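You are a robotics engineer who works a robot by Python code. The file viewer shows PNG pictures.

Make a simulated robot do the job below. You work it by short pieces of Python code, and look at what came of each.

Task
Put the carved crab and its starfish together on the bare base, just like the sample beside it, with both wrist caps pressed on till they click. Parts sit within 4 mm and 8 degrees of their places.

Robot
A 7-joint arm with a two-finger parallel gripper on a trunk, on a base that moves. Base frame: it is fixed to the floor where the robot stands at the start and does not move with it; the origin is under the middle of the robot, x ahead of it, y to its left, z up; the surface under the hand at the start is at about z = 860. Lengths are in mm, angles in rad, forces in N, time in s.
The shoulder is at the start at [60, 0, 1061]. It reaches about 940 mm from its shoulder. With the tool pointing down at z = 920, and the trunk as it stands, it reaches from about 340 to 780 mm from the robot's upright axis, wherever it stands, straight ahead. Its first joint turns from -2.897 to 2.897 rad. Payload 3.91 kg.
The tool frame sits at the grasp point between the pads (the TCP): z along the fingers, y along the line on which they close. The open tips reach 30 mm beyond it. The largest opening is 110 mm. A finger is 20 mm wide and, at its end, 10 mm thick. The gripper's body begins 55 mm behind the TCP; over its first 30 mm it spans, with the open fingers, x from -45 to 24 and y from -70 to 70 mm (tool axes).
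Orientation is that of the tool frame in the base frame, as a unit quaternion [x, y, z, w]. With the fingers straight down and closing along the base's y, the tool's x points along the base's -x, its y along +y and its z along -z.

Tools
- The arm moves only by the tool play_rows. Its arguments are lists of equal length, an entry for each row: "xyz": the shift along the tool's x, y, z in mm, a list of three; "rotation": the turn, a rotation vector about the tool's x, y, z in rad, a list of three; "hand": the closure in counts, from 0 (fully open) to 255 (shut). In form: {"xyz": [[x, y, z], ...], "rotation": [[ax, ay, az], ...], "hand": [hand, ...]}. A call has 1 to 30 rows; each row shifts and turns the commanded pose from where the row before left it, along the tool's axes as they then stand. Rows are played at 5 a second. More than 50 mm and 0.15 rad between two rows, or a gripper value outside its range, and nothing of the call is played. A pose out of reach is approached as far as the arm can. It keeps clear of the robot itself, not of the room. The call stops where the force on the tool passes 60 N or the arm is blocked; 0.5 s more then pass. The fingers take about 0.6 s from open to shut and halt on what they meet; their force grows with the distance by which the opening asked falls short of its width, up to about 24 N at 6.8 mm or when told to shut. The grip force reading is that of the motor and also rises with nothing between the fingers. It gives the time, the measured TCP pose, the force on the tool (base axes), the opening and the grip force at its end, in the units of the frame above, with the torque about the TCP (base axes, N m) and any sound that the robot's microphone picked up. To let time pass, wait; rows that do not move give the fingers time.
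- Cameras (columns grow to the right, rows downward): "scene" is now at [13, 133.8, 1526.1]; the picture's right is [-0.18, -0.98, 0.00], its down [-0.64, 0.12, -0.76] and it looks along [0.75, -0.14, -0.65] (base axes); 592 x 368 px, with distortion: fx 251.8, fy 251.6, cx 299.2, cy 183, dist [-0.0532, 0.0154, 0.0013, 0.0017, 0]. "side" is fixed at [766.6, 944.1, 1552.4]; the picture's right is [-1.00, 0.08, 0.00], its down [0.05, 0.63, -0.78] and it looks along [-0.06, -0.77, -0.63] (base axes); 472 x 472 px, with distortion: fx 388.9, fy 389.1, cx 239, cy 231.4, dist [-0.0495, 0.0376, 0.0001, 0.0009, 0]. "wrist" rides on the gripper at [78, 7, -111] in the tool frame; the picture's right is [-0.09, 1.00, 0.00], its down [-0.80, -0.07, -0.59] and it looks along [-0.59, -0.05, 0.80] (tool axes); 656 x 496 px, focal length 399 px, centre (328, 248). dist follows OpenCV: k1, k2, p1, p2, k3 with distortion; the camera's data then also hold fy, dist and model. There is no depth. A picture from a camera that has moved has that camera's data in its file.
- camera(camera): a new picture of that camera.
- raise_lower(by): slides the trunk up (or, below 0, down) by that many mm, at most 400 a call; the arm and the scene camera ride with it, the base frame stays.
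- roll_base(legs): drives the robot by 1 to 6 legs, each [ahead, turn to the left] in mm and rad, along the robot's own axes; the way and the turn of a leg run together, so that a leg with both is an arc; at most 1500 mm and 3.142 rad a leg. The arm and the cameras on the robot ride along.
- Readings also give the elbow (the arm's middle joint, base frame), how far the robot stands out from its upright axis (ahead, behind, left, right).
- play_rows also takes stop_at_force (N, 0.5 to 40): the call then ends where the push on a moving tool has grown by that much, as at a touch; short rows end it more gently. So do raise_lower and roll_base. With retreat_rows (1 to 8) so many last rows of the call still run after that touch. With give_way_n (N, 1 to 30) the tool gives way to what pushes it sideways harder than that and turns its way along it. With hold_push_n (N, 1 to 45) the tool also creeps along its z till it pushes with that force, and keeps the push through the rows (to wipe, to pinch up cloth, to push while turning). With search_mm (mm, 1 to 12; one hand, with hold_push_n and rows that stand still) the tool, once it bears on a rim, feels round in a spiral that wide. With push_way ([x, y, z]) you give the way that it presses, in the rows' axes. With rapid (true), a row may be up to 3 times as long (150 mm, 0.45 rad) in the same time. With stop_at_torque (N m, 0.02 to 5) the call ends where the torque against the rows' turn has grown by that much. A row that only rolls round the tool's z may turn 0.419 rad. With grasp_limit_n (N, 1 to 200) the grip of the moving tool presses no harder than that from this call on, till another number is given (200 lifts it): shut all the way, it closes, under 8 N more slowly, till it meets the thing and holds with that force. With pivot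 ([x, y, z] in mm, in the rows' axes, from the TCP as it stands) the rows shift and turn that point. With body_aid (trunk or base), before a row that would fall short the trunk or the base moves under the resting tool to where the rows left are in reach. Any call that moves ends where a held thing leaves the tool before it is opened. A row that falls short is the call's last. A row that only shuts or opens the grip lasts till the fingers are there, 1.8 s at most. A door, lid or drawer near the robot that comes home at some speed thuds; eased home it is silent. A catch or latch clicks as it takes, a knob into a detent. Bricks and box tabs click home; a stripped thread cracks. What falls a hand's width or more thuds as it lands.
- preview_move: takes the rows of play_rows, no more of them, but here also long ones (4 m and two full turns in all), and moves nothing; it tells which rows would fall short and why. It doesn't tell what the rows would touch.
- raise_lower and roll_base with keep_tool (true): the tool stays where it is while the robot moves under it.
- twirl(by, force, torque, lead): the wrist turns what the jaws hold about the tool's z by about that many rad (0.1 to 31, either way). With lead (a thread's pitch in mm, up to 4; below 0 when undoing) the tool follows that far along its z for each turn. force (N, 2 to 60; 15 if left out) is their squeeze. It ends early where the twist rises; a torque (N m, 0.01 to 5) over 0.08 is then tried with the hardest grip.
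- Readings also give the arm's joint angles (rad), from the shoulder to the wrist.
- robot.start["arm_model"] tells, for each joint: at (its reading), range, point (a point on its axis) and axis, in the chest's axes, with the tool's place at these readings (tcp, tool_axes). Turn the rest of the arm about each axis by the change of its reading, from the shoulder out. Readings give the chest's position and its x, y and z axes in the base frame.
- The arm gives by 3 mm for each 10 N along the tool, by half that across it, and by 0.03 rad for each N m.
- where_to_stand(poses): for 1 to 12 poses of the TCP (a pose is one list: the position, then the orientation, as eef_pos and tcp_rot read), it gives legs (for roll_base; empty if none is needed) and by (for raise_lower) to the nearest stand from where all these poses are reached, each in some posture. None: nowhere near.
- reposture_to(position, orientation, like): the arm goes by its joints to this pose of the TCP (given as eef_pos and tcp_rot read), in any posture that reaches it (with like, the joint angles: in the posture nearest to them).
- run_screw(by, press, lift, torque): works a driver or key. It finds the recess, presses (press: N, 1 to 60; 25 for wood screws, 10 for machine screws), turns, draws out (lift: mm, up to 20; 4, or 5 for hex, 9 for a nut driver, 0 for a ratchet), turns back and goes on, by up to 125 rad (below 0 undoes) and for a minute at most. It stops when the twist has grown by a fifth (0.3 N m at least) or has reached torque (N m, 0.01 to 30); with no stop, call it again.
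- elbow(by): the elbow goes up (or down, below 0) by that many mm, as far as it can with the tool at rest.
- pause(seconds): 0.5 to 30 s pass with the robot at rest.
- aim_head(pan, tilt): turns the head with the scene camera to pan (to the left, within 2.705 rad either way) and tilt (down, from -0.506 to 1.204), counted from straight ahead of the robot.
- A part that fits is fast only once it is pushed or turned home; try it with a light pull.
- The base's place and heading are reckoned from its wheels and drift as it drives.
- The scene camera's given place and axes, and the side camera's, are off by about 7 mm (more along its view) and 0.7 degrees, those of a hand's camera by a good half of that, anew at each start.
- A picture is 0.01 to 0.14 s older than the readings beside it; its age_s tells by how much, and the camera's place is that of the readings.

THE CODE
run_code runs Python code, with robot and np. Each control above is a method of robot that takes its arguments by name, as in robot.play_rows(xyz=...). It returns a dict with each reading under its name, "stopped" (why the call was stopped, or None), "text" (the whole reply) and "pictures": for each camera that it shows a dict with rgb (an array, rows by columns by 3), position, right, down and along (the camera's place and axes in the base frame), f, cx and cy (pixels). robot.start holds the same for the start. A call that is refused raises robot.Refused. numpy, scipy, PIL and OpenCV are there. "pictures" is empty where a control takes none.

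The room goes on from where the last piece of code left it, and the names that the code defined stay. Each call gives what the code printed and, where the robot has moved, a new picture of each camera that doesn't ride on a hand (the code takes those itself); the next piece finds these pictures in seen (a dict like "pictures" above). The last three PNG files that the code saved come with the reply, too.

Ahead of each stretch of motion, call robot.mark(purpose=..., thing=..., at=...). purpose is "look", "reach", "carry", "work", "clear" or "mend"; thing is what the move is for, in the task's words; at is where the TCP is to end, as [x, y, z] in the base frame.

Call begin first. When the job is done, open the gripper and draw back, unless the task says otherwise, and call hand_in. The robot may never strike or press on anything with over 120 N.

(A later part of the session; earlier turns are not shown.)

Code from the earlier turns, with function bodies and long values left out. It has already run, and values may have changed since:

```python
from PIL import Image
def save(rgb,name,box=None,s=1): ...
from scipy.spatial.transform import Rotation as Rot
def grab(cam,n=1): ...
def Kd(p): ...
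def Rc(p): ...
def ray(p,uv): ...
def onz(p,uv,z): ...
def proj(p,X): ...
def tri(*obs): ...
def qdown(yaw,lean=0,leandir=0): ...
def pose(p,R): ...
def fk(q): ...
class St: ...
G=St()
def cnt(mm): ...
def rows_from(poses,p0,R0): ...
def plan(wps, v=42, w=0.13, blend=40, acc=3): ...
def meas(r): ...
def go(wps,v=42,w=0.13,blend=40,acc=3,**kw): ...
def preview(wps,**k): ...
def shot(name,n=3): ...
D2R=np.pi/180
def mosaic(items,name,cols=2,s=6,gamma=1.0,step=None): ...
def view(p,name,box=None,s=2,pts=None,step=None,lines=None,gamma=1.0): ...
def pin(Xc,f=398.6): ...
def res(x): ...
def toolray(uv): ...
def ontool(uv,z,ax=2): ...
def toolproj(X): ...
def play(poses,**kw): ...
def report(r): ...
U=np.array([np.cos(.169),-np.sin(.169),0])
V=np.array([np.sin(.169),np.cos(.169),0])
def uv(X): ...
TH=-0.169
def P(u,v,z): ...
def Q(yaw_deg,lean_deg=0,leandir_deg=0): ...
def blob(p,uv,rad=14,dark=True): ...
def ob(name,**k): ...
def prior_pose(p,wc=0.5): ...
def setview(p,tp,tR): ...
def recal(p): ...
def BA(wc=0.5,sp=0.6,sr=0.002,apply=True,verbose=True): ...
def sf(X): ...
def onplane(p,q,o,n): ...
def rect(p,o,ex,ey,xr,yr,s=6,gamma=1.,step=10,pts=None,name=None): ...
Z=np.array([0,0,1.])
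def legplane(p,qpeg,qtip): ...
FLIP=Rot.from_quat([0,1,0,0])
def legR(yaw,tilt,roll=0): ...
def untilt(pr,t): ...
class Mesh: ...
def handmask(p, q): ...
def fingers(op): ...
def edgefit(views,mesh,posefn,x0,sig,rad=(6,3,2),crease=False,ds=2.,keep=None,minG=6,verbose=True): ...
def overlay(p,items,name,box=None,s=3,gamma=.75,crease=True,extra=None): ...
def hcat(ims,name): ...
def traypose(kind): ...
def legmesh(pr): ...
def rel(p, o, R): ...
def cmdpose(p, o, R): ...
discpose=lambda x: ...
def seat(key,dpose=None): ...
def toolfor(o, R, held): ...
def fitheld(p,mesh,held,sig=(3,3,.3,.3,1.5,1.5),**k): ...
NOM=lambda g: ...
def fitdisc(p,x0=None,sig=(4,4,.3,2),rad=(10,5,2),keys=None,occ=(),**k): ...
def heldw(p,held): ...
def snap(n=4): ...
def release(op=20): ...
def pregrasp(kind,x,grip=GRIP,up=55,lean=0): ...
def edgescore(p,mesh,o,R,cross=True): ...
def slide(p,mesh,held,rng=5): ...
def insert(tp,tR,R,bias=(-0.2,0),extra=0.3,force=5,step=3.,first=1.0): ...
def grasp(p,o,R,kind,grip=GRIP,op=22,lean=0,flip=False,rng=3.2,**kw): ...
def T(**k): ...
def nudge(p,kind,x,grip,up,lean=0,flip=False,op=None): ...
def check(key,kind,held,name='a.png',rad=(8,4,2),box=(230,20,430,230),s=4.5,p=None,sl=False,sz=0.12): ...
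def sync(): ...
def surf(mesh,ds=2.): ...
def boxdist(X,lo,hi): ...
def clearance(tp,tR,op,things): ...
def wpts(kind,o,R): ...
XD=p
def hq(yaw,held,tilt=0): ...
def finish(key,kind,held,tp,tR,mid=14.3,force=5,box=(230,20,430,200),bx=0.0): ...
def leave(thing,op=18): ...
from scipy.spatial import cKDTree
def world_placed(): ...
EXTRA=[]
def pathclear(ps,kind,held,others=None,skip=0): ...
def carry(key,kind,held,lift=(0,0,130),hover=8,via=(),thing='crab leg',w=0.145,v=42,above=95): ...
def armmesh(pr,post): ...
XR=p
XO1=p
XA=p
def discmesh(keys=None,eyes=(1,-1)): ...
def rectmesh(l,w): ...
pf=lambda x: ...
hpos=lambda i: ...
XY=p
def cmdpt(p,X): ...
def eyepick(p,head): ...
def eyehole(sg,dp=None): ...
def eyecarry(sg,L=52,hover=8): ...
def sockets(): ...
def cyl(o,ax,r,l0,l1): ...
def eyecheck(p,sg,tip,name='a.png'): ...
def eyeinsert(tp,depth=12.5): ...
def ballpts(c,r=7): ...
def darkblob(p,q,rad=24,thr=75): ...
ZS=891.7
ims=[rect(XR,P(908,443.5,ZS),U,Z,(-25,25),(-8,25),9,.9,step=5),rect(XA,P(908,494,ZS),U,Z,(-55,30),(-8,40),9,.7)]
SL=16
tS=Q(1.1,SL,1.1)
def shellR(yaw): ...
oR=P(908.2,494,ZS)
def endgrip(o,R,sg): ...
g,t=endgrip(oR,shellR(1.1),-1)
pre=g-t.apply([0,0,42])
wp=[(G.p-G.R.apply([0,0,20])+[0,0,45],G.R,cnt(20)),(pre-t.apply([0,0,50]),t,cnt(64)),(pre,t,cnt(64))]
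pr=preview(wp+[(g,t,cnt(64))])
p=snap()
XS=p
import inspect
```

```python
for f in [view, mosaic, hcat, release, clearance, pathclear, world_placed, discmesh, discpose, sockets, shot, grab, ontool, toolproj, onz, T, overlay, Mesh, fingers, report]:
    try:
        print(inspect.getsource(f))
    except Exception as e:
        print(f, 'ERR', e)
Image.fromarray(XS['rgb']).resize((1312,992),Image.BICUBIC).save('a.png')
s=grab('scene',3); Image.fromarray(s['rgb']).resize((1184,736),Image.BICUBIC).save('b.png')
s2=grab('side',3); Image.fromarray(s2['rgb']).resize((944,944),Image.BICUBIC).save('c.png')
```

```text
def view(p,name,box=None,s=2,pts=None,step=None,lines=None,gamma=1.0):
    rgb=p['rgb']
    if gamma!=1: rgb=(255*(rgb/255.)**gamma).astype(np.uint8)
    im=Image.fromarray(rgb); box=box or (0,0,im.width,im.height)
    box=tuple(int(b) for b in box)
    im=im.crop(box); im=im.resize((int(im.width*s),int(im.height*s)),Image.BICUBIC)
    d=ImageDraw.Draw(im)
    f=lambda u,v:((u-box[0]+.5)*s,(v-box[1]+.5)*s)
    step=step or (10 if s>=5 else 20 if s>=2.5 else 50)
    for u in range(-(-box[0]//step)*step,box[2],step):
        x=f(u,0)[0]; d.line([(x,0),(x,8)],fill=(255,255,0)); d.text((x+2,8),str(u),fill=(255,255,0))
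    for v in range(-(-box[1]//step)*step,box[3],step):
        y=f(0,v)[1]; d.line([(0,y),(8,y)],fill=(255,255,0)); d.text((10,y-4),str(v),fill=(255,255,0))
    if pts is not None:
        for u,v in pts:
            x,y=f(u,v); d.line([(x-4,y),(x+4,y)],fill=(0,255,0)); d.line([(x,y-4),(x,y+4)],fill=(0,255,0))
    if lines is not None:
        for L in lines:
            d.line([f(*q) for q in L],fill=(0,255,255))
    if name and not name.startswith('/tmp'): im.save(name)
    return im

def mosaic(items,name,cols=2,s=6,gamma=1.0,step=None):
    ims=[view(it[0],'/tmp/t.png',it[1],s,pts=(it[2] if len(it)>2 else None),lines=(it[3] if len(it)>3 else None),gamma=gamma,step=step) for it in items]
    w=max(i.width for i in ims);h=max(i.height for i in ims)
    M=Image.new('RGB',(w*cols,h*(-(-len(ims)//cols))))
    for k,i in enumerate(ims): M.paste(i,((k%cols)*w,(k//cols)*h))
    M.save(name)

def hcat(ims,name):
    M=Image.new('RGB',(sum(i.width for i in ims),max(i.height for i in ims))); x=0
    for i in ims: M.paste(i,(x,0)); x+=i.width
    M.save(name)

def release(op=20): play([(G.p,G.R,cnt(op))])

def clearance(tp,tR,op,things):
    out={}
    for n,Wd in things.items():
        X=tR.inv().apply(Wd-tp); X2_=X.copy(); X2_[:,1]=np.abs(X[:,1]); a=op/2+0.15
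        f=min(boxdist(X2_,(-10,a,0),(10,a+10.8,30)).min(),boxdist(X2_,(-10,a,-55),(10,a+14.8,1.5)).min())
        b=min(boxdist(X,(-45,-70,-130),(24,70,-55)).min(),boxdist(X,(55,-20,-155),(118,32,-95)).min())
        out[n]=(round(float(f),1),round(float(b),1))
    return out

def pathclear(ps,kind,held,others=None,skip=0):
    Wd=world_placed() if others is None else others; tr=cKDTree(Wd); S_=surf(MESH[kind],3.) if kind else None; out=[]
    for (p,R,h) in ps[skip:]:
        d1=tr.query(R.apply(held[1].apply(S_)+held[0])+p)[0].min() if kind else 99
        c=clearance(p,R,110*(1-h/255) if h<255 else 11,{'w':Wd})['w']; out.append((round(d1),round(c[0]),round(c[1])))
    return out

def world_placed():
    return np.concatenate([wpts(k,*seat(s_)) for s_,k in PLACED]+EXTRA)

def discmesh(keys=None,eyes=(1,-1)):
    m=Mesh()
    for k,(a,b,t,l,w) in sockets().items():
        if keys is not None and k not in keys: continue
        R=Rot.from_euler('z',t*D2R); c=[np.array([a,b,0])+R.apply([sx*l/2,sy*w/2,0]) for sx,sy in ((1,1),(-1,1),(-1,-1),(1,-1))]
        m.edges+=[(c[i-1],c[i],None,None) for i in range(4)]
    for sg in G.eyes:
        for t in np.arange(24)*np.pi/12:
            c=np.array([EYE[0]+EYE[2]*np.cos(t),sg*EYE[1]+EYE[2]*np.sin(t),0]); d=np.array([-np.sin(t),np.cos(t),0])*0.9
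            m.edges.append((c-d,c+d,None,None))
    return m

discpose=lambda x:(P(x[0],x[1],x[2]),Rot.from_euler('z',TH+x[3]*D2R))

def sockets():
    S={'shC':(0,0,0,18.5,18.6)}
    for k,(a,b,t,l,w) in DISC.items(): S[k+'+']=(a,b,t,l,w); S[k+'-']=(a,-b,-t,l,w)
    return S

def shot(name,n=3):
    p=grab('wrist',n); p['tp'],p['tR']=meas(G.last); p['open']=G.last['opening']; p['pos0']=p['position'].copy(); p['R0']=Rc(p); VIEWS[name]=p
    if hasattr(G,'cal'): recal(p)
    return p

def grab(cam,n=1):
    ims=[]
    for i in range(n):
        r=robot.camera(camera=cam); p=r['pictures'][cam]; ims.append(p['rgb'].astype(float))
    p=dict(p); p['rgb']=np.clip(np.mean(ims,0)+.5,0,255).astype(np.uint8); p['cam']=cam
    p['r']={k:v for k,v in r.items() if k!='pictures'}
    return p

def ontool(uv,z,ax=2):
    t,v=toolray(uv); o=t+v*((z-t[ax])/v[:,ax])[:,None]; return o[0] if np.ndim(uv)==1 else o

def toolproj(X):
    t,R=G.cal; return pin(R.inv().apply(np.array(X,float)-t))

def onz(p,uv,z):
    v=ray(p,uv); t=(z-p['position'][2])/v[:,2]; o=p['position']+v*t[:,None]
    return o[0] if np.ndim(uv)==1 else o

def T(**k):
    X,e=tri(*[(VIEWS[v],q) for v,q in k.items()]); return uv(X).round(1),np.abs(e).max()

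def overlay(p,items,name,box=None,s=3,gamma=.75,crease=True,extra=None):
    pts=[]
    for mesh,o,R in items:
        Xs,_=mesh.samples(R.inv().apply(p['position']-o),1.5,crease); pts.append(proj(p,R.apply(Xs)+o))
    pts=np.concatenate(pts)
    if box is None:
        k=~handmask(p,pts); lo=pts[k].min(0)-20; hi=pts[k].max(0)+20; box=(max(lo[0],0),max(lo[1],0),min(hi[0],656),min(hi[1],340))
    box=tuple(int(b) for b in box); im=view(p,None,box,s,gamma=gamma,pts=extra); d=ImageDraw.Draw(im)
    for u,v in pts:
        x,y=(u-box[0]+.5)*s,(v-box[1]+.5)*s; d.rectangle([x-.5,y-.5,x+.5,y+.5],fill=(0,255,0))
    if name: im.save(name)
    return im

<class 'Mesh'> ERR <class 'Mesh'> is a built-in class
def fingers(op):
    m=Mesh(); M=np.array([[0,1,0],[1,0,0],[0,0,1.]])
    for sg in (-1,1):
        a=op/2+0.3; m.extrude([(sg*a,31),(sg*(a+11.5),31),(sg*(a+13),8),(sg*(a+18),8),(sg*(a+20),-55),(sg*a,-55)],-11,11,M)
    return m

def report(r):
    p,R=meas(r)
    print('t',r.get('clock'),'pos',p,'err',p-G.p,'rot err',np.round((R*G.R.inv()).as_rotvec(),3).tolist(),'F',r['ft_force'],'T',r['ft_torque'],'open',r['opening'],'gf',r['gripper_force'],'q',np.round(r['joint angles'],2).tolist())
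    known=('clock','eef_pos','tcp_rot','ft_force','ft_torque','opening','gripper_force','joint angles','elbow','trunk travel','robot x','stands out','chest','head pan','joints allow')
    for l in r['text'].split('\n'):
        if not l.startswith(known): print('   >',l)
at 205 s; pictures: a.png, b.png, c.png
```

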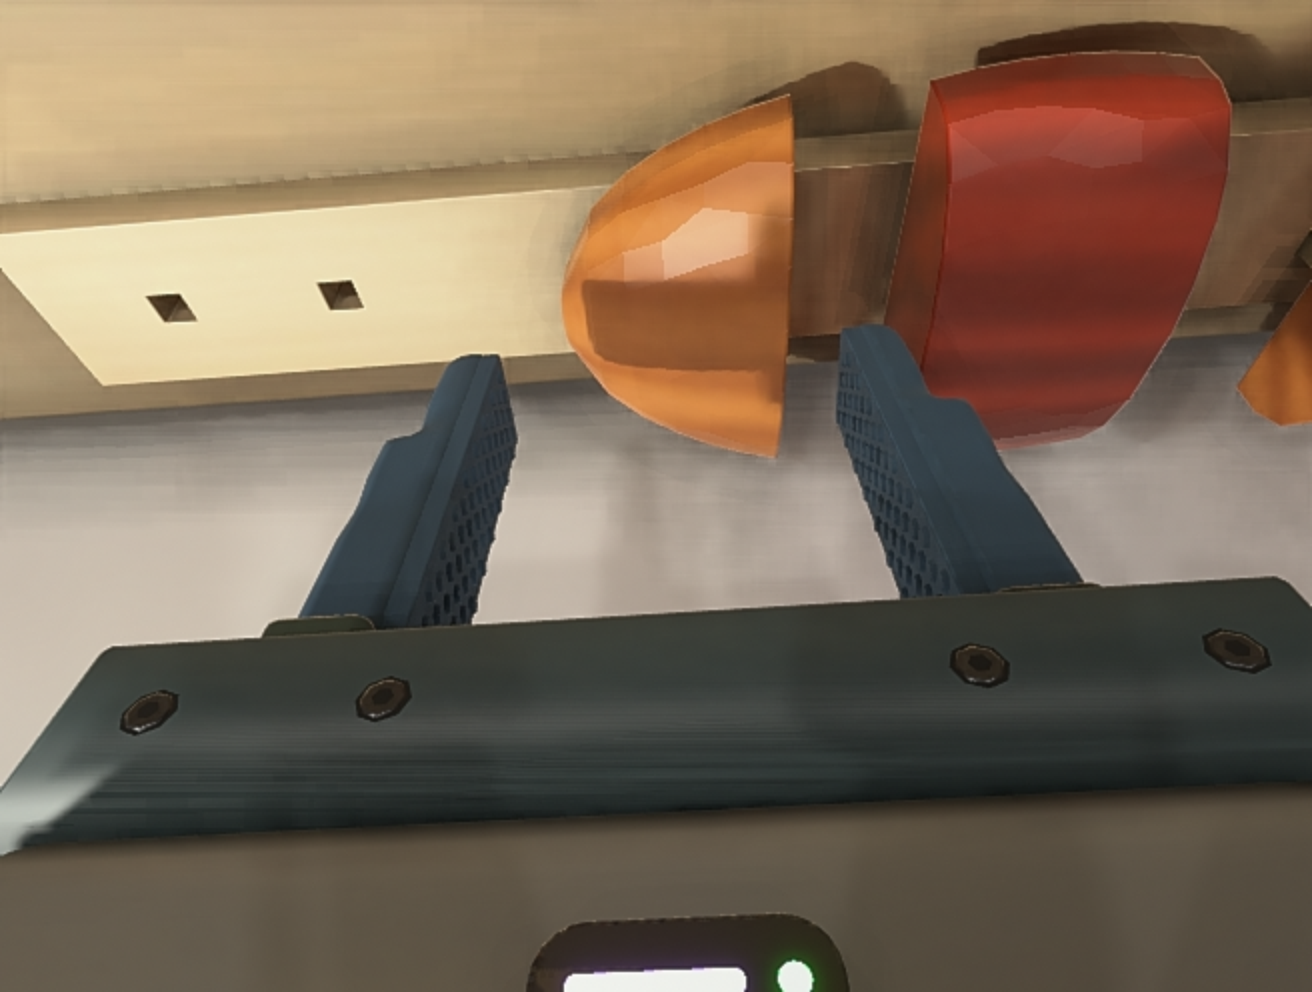

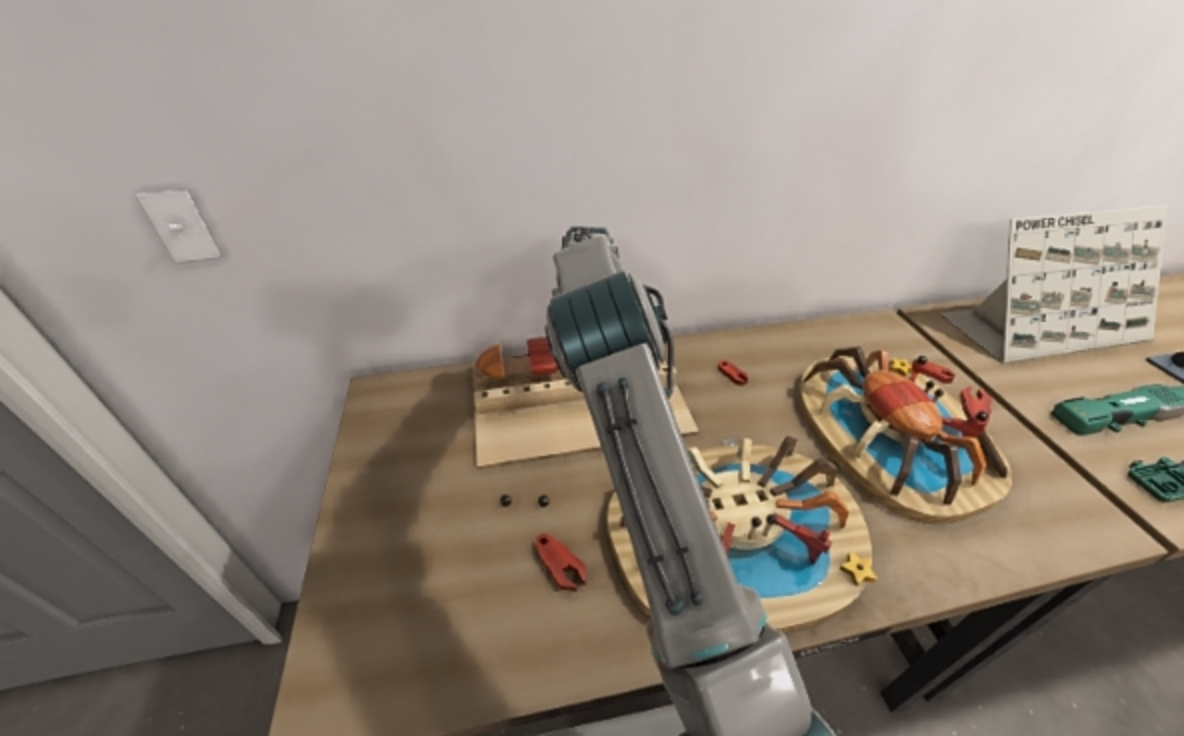

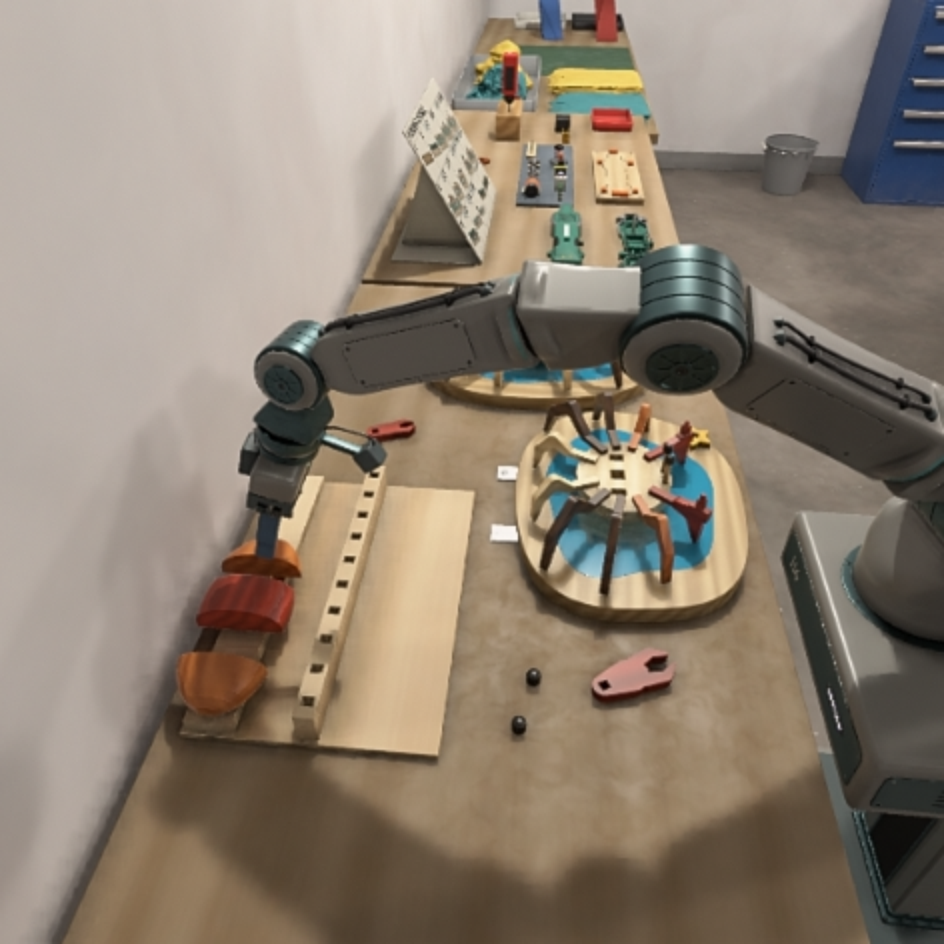

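```python
p=XS
RS=shellR(1.1)
for px,z in [((394,46.5),ZS),((281,150),ZS+11),((387,228),ZS+10.5),((396,83),ZS+22)]:
    X=onz(p,px,z); print(px,RS.inv().apply(X-oR).round(1), p['tRa'].inv().apply(X-p['tpa']).round(1))
print(G.R.inv().apply(g-G.p), (G.R.inv()*t).as_rotvec())
print(uv(p['tpa']),uv(G.p),uv(p['tp']))
view(p,'a.png',(260,20,480,250),5)
```

```text
(394, 46.5) [-46.8  -0.3   0. ] [44.  26.8 64.8]
(281, 150) [ -9.1 -51.1  11. ] [  4.8 -24.1  65. ]
(387, 228) [52.5  0.1 10.5] [-54.3  27.1  82.5]
(396, 83) [-44.4  -2.1  22. ] [35.5 24.9 44.4]
[-0. -0. 42.] [0. 0. 0.]
[886.02 466.84 966.33] [885.86 467.32 966.41] [886.21 467.42 966.4 ]
at 205 s; pictures: a.png
```

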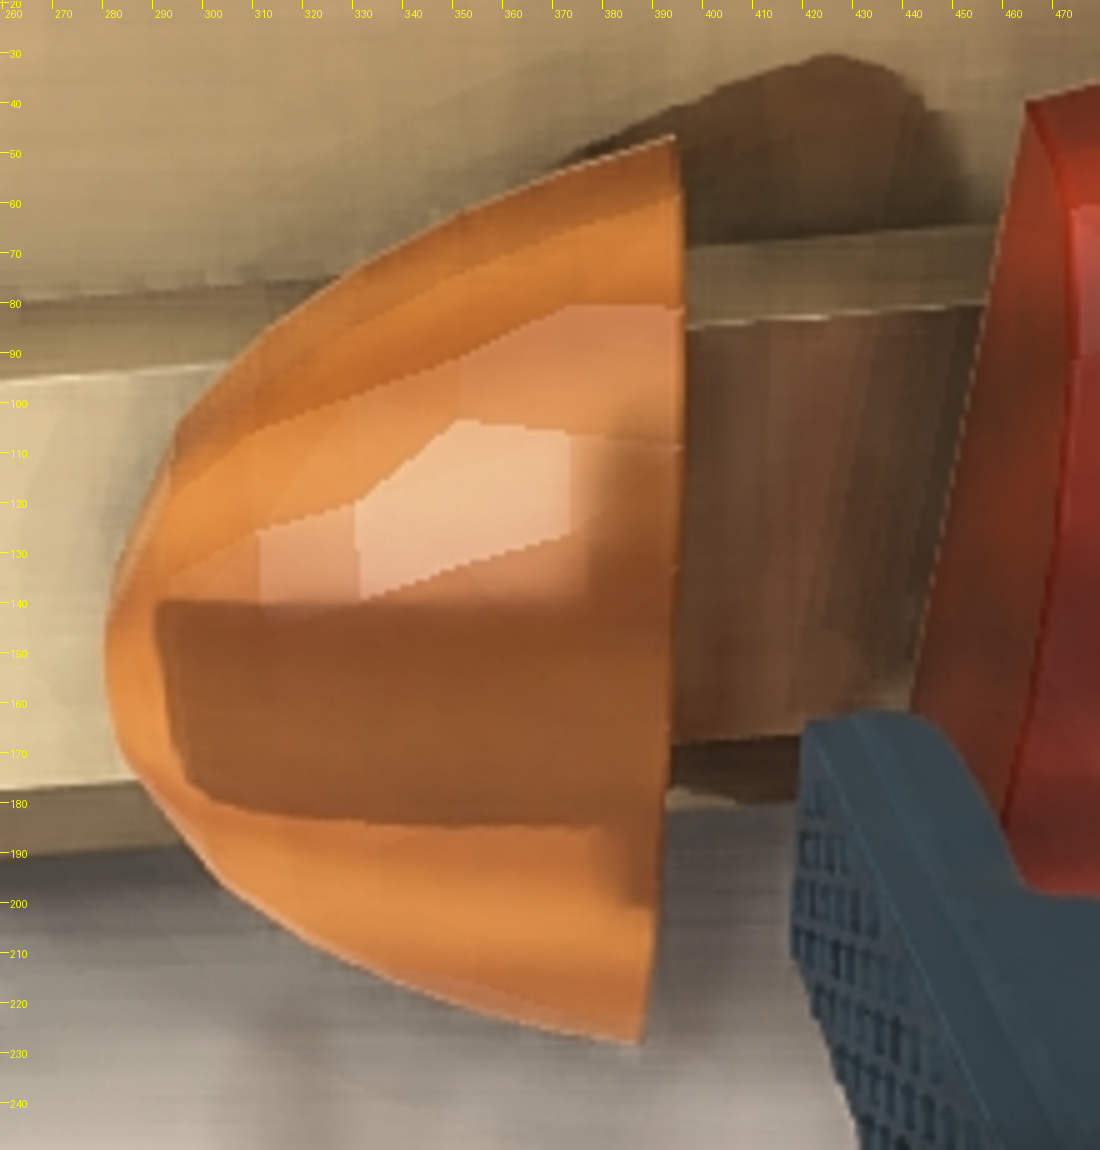

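```python
g=g+t.apply([0,0.6,0])
robot.mark(purpose='reach',thing='right shell end',at=g.tolist())
r=go([(g,t,G.h)],v=14,acc=2,stop_at_force=8)
X1=snap(); view(X1,'a.png',None,2)
```

```text
t 206.8 pos [963.4 308.7 924.1] err [ 0.02 -1.83 -1.94] rot err [-0.005, -0.002, -0.001] F [-0.5, -0.1, 0.5] T [0.01, 0.02, -0.02] open 63.3 gf 0.1 q [-0.2, 1.04, -0.39, 0.99, 0.42, 0.89, -0.2]
at 207 s; pictures: scene, side, a.png
```

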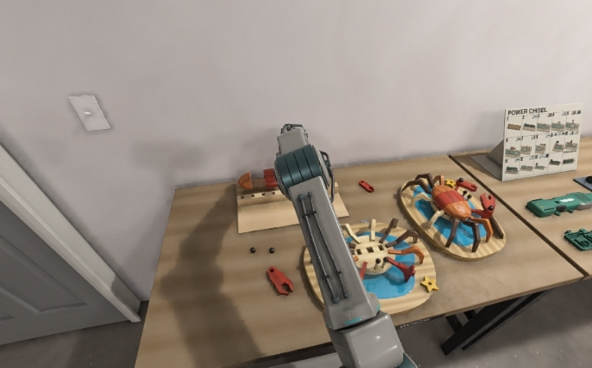

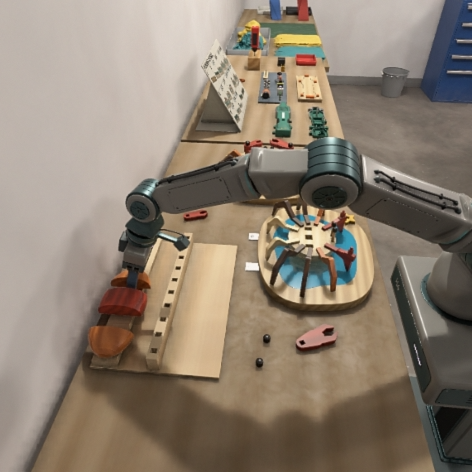

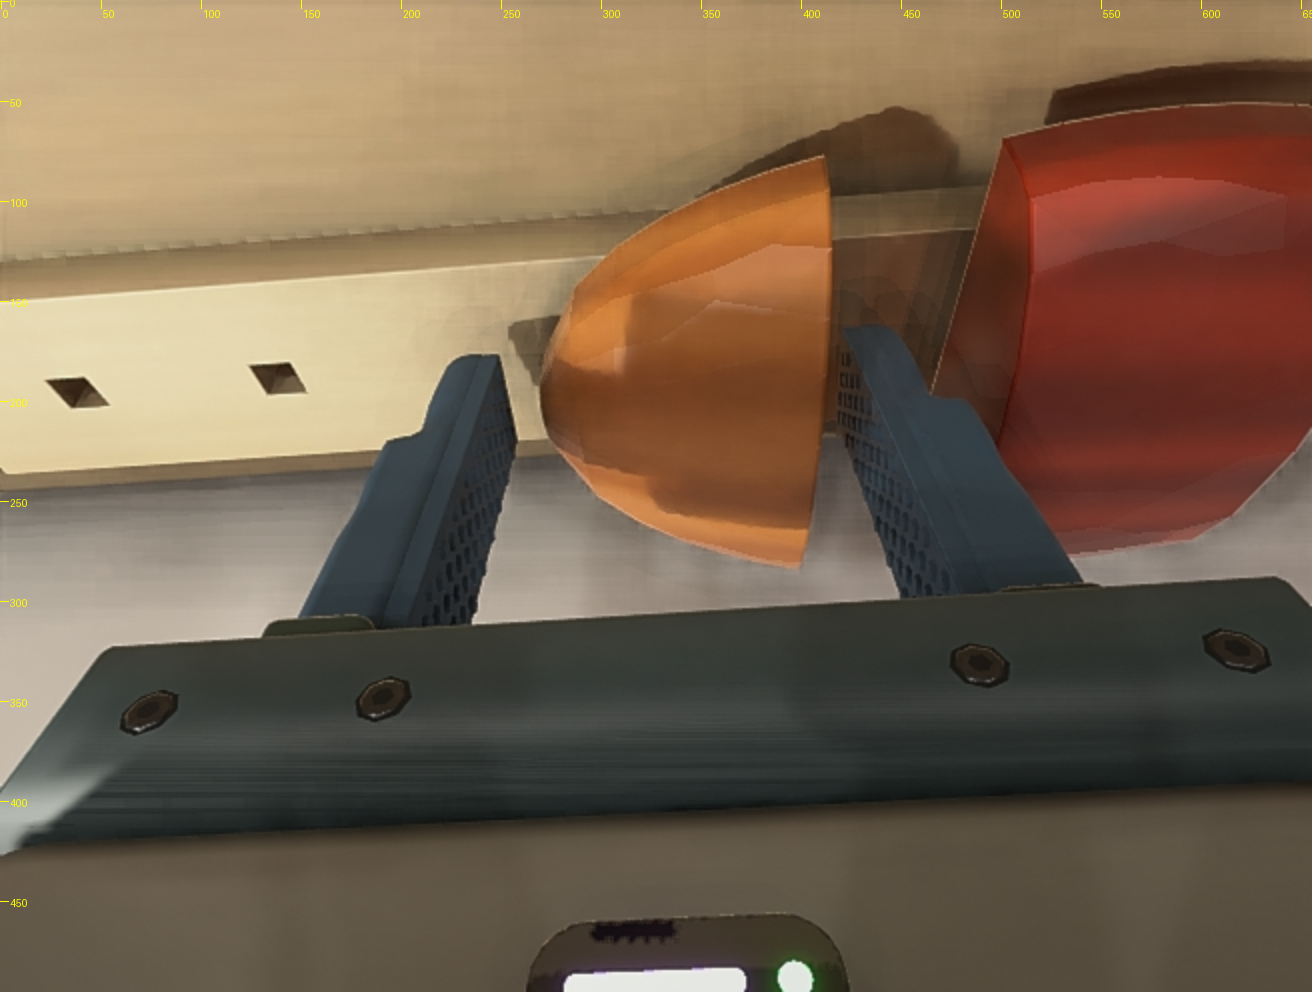

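```python
mosaic([(XS,(375,30,415,70)),(X1,(392,60,432,100)),(XS,(367,205,407,245)),(X1,(380,260,420,300))],'a.png',cols=4,s=8)
print(uv(X1['tpa']),uv(X1['tp']),uv(G.p))
for px,z in [((411.5,77),ZS),((269.5,197),ZS+11)]:
    X=onz(X1,px,z); print(px,RS.inv().apply(X-oR).round(1), X1['tRa'].inv().apply(X-X1['tpa']).round(1))
X,e=tri((XS,(394.3,46.3)),(X1,(411.5,77))); print(RS.inv().apply(X-oR),e)
X,e=tri((XS,(387.3,228)),(X1,(399,283))); print(RS.inv().apply(X-oR),e)
```

```text
[897.87 466.52 925.01] [897.75 466.34 924.1 ] [897.43 468.14 926.04]
(411.5, 77) [-45.8  -1.    0. ] [42.8 26.5 22.1]
(269.5, 197) [ -8.9 -51.9  11. ] [  4.4 -24.6  22.1]
[-48.97  -1.41   4.85] [array([-1.4,  1. ]), array([ 1.8, -1.3])]
[36.5  -2.17 23.75] [array([-0.5,  0.1]), array([ 0.6, -0.1])]
at 207 s; pictures: a.png
```

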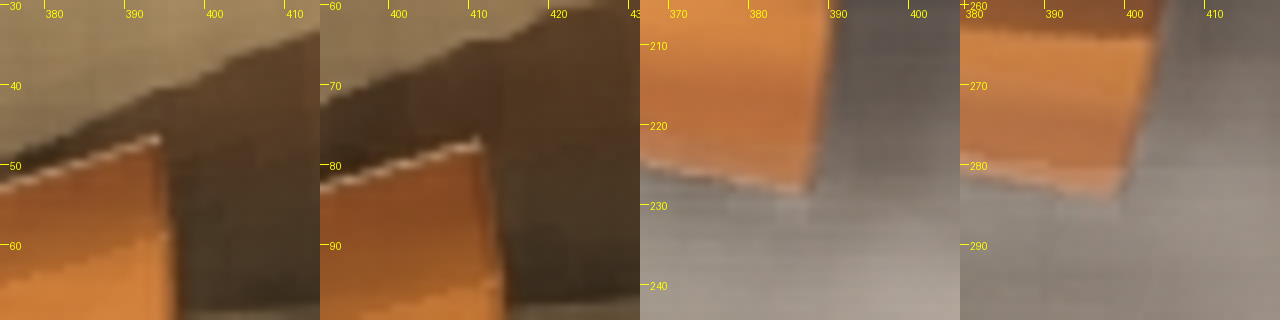

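```python
g2=G.p+t.apply([0,0.7,0])+[0,0,1.0]
r=play([(g2,t,cnt(56)),(g2,t,cnt(56)),(g2,t,255)])
X2=snap(); view(X2,'a.png',None,2); print(uv(X2['tpa']))
```

```text
t 207.9 pos [964.3 310.4 926.3] err [ 0.82 -0.82 -0.74] rot err [-0.005, -0.002, -0.001] F [-0.4, 0.1, 0.1] T [0.0, 0.02, 0.01] open 50.9 gf 24.1 q [-0.2, 1.04, -0.39, 0.99, 0.42, 0.9, -0.2]
   > mean force: [0.0, -0.52, -0.17]
[897.47 468.19 925.95]
at 208 s; pictures: scene, side, a.png
```

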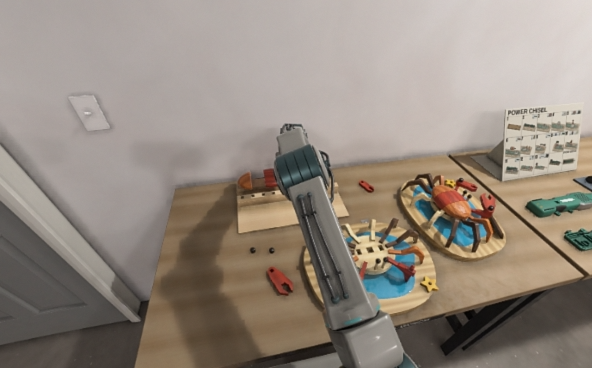

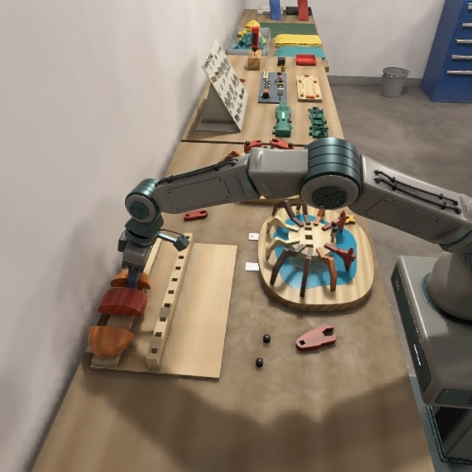

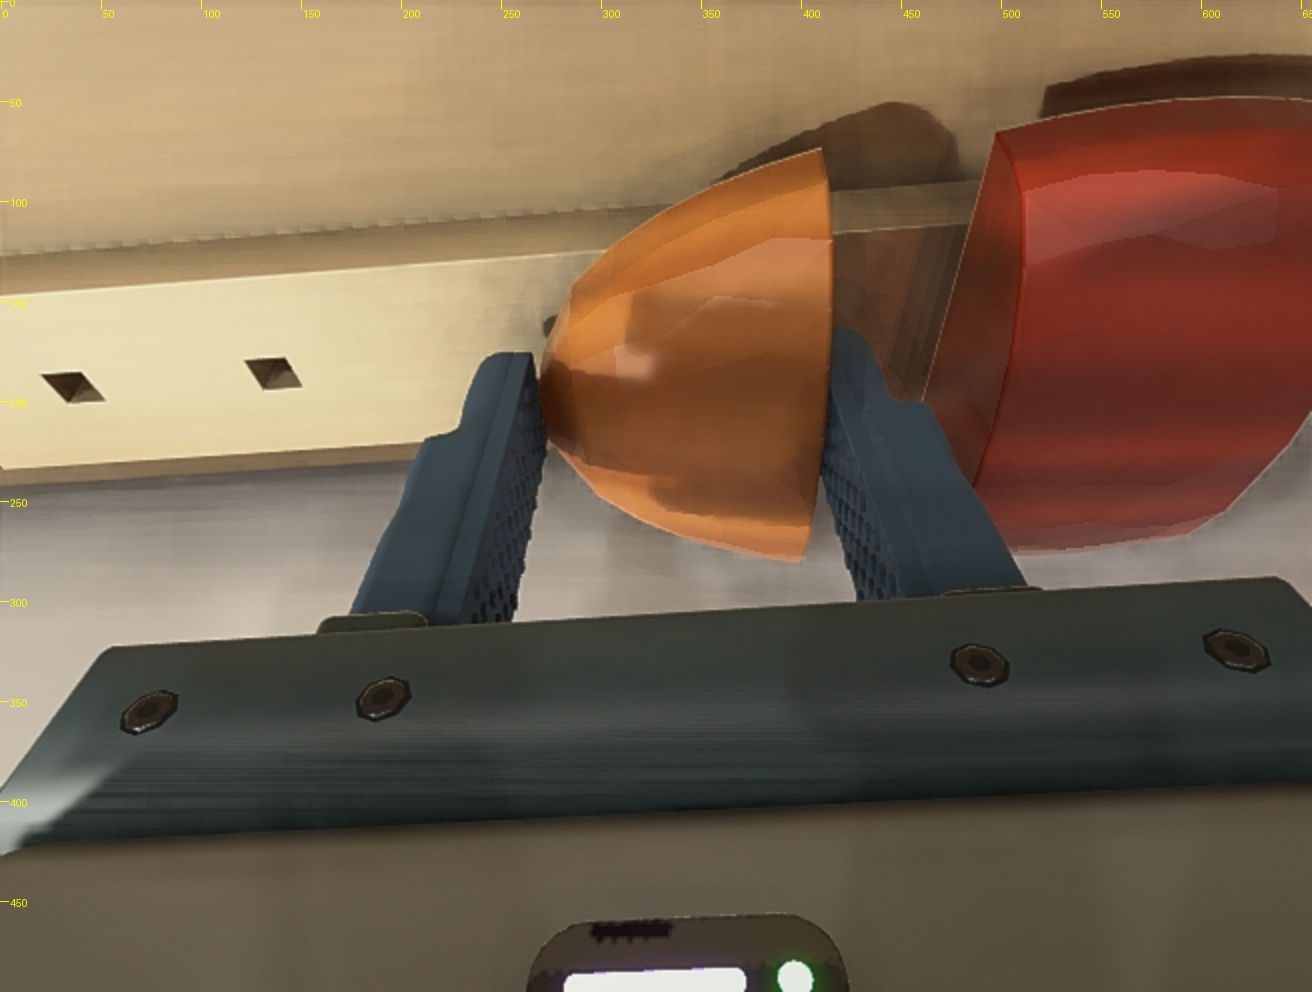

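```python
ex=RS.apply([0,1,0]); ey=RS.apply([1,0,0])
a=rect(X2,oR+[0,0,882.7-ZS],ex,ey,(-170,50),(-35,35),s=6,gamma=.8)
b=rect(XS,oR+[0,0,882.7-ZS],ex,ey,(-170,50),(-35,35),s=6,gamma=.8)
M=Image.new('RGB',(a.width,a.height*2)); M.paste(a,(0,0)); M.paste(b,(0,a.height)); M.save('a.png')
mosaic([(X2,(392,55,432,95)),(X2,(382,260,422,300)),(X2,(255,170,295,210))],'b.png',cols=3,s=10)
```

```text
at 208 s; pictures: a.png, b.png
```

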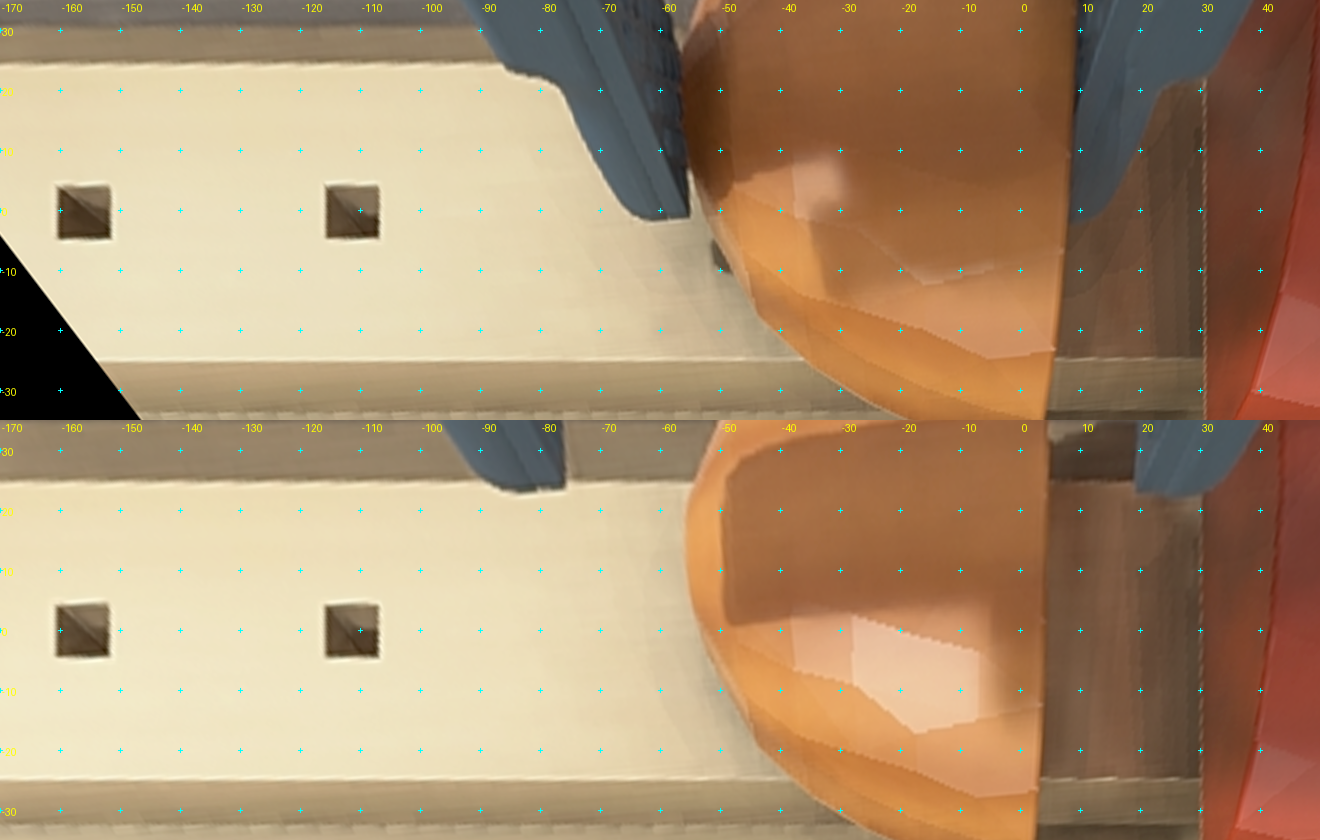

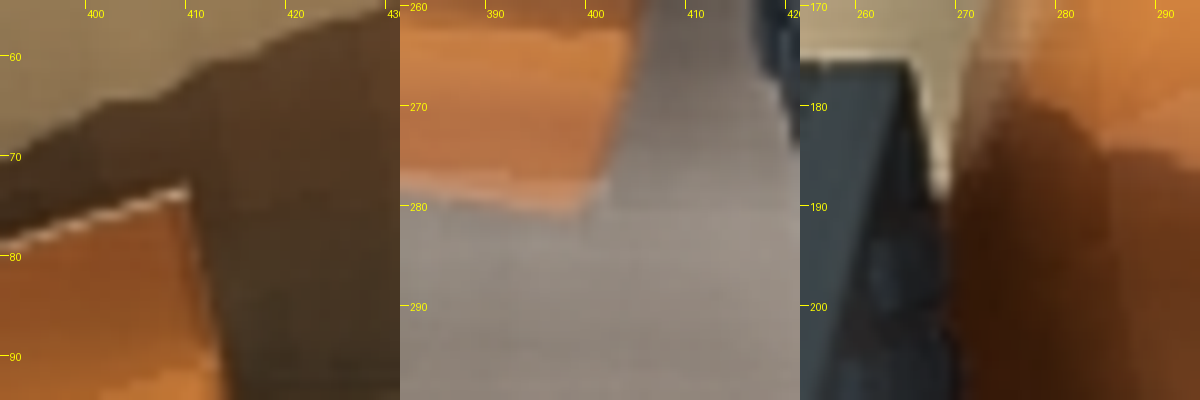

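```python
c=onz(X2,(410.2,73.3),ZS); print(RS.inv().apply(c-oR), X2['tRa'].inv().apply(c-X2['tpa']))
o_=oR+RS.apply([-0.15,0,0]); h=rel(X2,o_,RS); print(h[0],(h[1]).as_matrix().round(3))
# flat face is parallel to the pads
held=(np.array([h[0][0],26.25,h[0][2]]),(Rot.from_euler('y',-SL*D2R)*FLIP).inv())
print((held[1].inv()*h[1]).as_rotvec()/D2R)
def endseat(sg,disc=None):
    o,R=discpose(G.disc if disc is None else disc); return o+R.apply([0,sg*27.8,9.05]),R
def endpts(sg):
    pts=[]
    for y,hw,hh in [(0,46.4,33.7),(10,44.3,32.5),(20,41,30),(30,35.7,27),(37,31,24),(43,24.5,20),(48,17,16),(52.5,8,12)]:
        for a in np.linspace(0,np.pi,15): pts.append((hw*np.cos(a),sg*y,10.5+(hh-10.5)*np.sin(a)))
        for x in np.linspace(-hw,hw,15): pts.append((x,sg*y,0))
    for x in (-9,0,9):
        for y in (0,6,12):
            for z in (-22,-15,-7): pts.append((x,sg*y,z))
    return np.array(pts,float)
def pathclear2(ps,S_,held,skip=0):
    Wd=world_placed(); tr=cKDTree(Wd); out=[]
    for (p,R,h) in ps[skip:]:
        d1=tr.query(R.apply(held[1].apply(S_)+held[0])+p)[0].min() if S_ is not None else 99
        c=clearance(p,R,110*(1-h/255) if h<255 else G.wd,{'w':Wd})['w']; out.append((round(float(d1),1),round(c[0],1),round(c[1])))
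    return out
G.wd=52.5
o,R=endseat(-1); tp,tR=toolfor(o,R,held); print(uv(tp), 'top of placed',world_placed()[:,2].max())
up=np.array([0,0,1.])
wps=[(G.p+up*125,G.R,255),(tp+up*90,tR,255),(tp+up*19,tR,255)]
print(pathclear2(plan(wps),endpts(-1),held))
print(pathclear2([(tp+up*k,tR,cnt(op)) for k,op in ((3,52.5),(1.5,52.5),(0,52.5),(0,56),(1.5,56),(3,56))],endpts(-1),held))
preview(wps+[(tp,tR,255)])
```

```text
[-46.86   0.39   0.  ] [43.72 26.15 22.86]
[-1.14 25.77 35.85] [[-0.96 -0.   -0.28]
 [ 0.    1.   -0.01]
 [ 0.28 -0.01 -0.96]]
[0.28 0.15 0.02]
[488.46 249.75 964.7 ] top of placed 964.2323457502447
[(275.8, 286.2, 185), (278.9, 293.5, 197), (285.1, 304.7, 219), (283.1, 305.5, 233), (258.5, 280.8, 219), (222.4, 244.3, 193), (188.0, 209.5, 172), (156.9, 177.4, 157), (126.6, 148.2, 150), (96.8, 121.2, 152), (76.4, 94.8, 143), (56.1, 77.6, 138), (56.1, 74.5, 141), (61.7, 70.4, 140), (58.3, 66.9, 134), (32.2, 44.7, 107), (11.9, 24.6, 80), (3.6, 14.4, 66)]
[(3.5, 2.6, 50), (2.0, 1.6, 49), (0.6, 0.4, 47), (0.6, 0.1, 47), (2.0, 0.4, 49), (3.5, 1.7, 50)]
19 every row is in reach
at 208 s; pictures: scene, side
```

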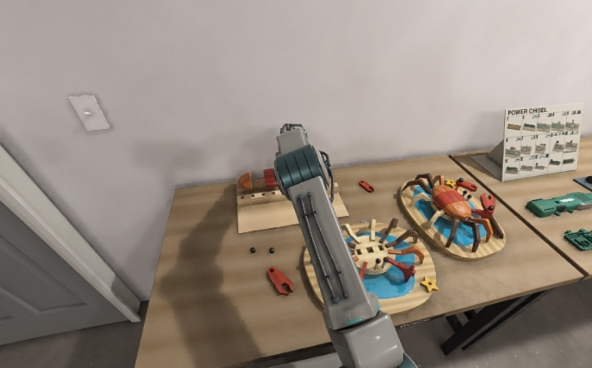

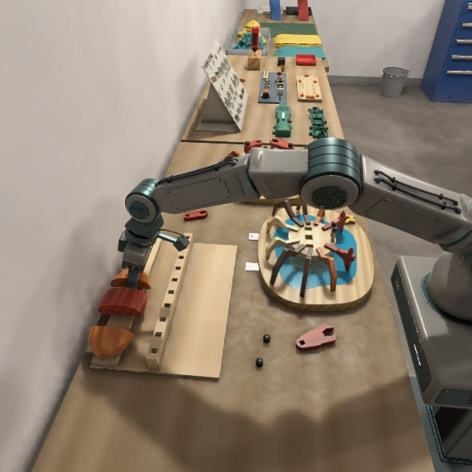

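```python
robot.mark(purpose='carry',thing='right shell end',at=tp.tolist())
p0=G.p.copy()
r=play([(p0+up*k,G.R,255) for k in (5,10,15,20)],stop_at_force=10)
if not r['stopped']:
    r=go([(p0+up*125,G.R,255),(tp+up*90,tR,255),(tp+up*21,tR,255)])
    X3=snap(); view(X3,'a.png',None,2)
```

```text
t 209.1 pos [964.9 310.8 945.4] err [ 1.42 -0.42 -1.64] rot err [-0.005, -0.002, -0.001] F [0.3, 0.3, -0.2] T [0.02, -0.01, 0.01] open 50.9 gf 23.8 q [-0.2, 1.02, -0.4, 0.97, 0.41, 0.93, -0.19]
t 213.3 pos [524.  166.2 986.7] err [0.49 2.17 1.  ] rot err [-0.006, -0.002, 0.001] F [0.2, 0.1, -1.6] T [0.0, -0.03, -0.01] open 50.9 gf 24.1 q [0.11, 0.16, -0.57, 2.34, 0.55, 0.51, -1.15]
at 213 s; pictures: scene, side, a.png
```

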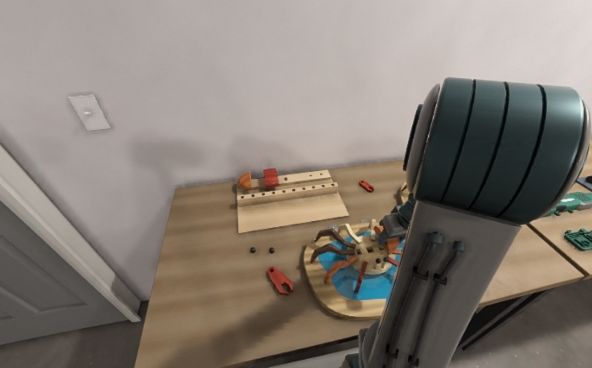

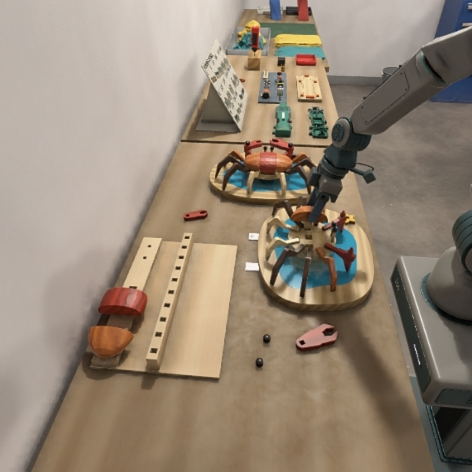

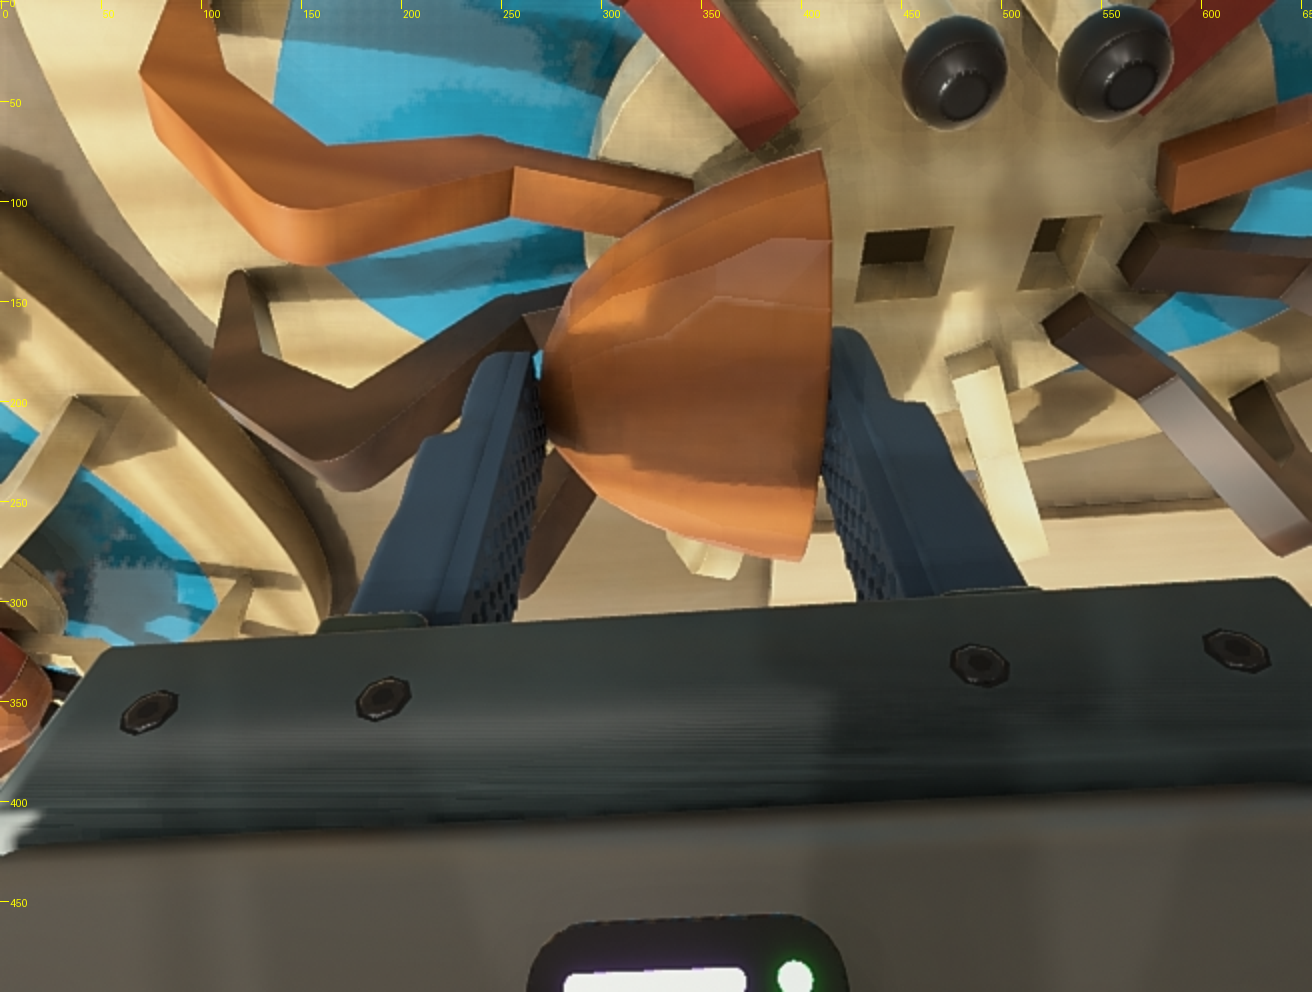

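```python
x=fitdisc(X3,keys=('shC','sh+'),sig=(4,4,.3,.3),rad=(6,3,2))
x_=fitdisc(X3,x0=x,keys=('shC','sh+'),sig=(4,4,5,2),rad=(3,2))
o,R=discpose(x)
overlay(X3,[(discmesh(('shC','sh+')),o,R)],'a.png',box=(410,90,570,170),s=8)
rect(X3,o,R.apply([0,1,0]),R.apply([1,0,0]),(-20,50),(-20,20),s=14,gamma=.8,step=5,name='b.png')
ho,hR=heldw(X3,held); so,sR=endseat(-1,x); print(sR.inv().apply(ho-so),(sR.inv()*hR).as_rotvec()/D2R)
```

```text
fit [497.79 304.11 922.75   1.1 ] n 94 med|e| 0.17
fit [497.71 304.07 922.85   1.1 ] n 94 med|e| 0.15
[ 0.65  1.75 20.  ] [-0.29 -0.15  0.05]
at 213 s; pictures: a.png, b.png
```

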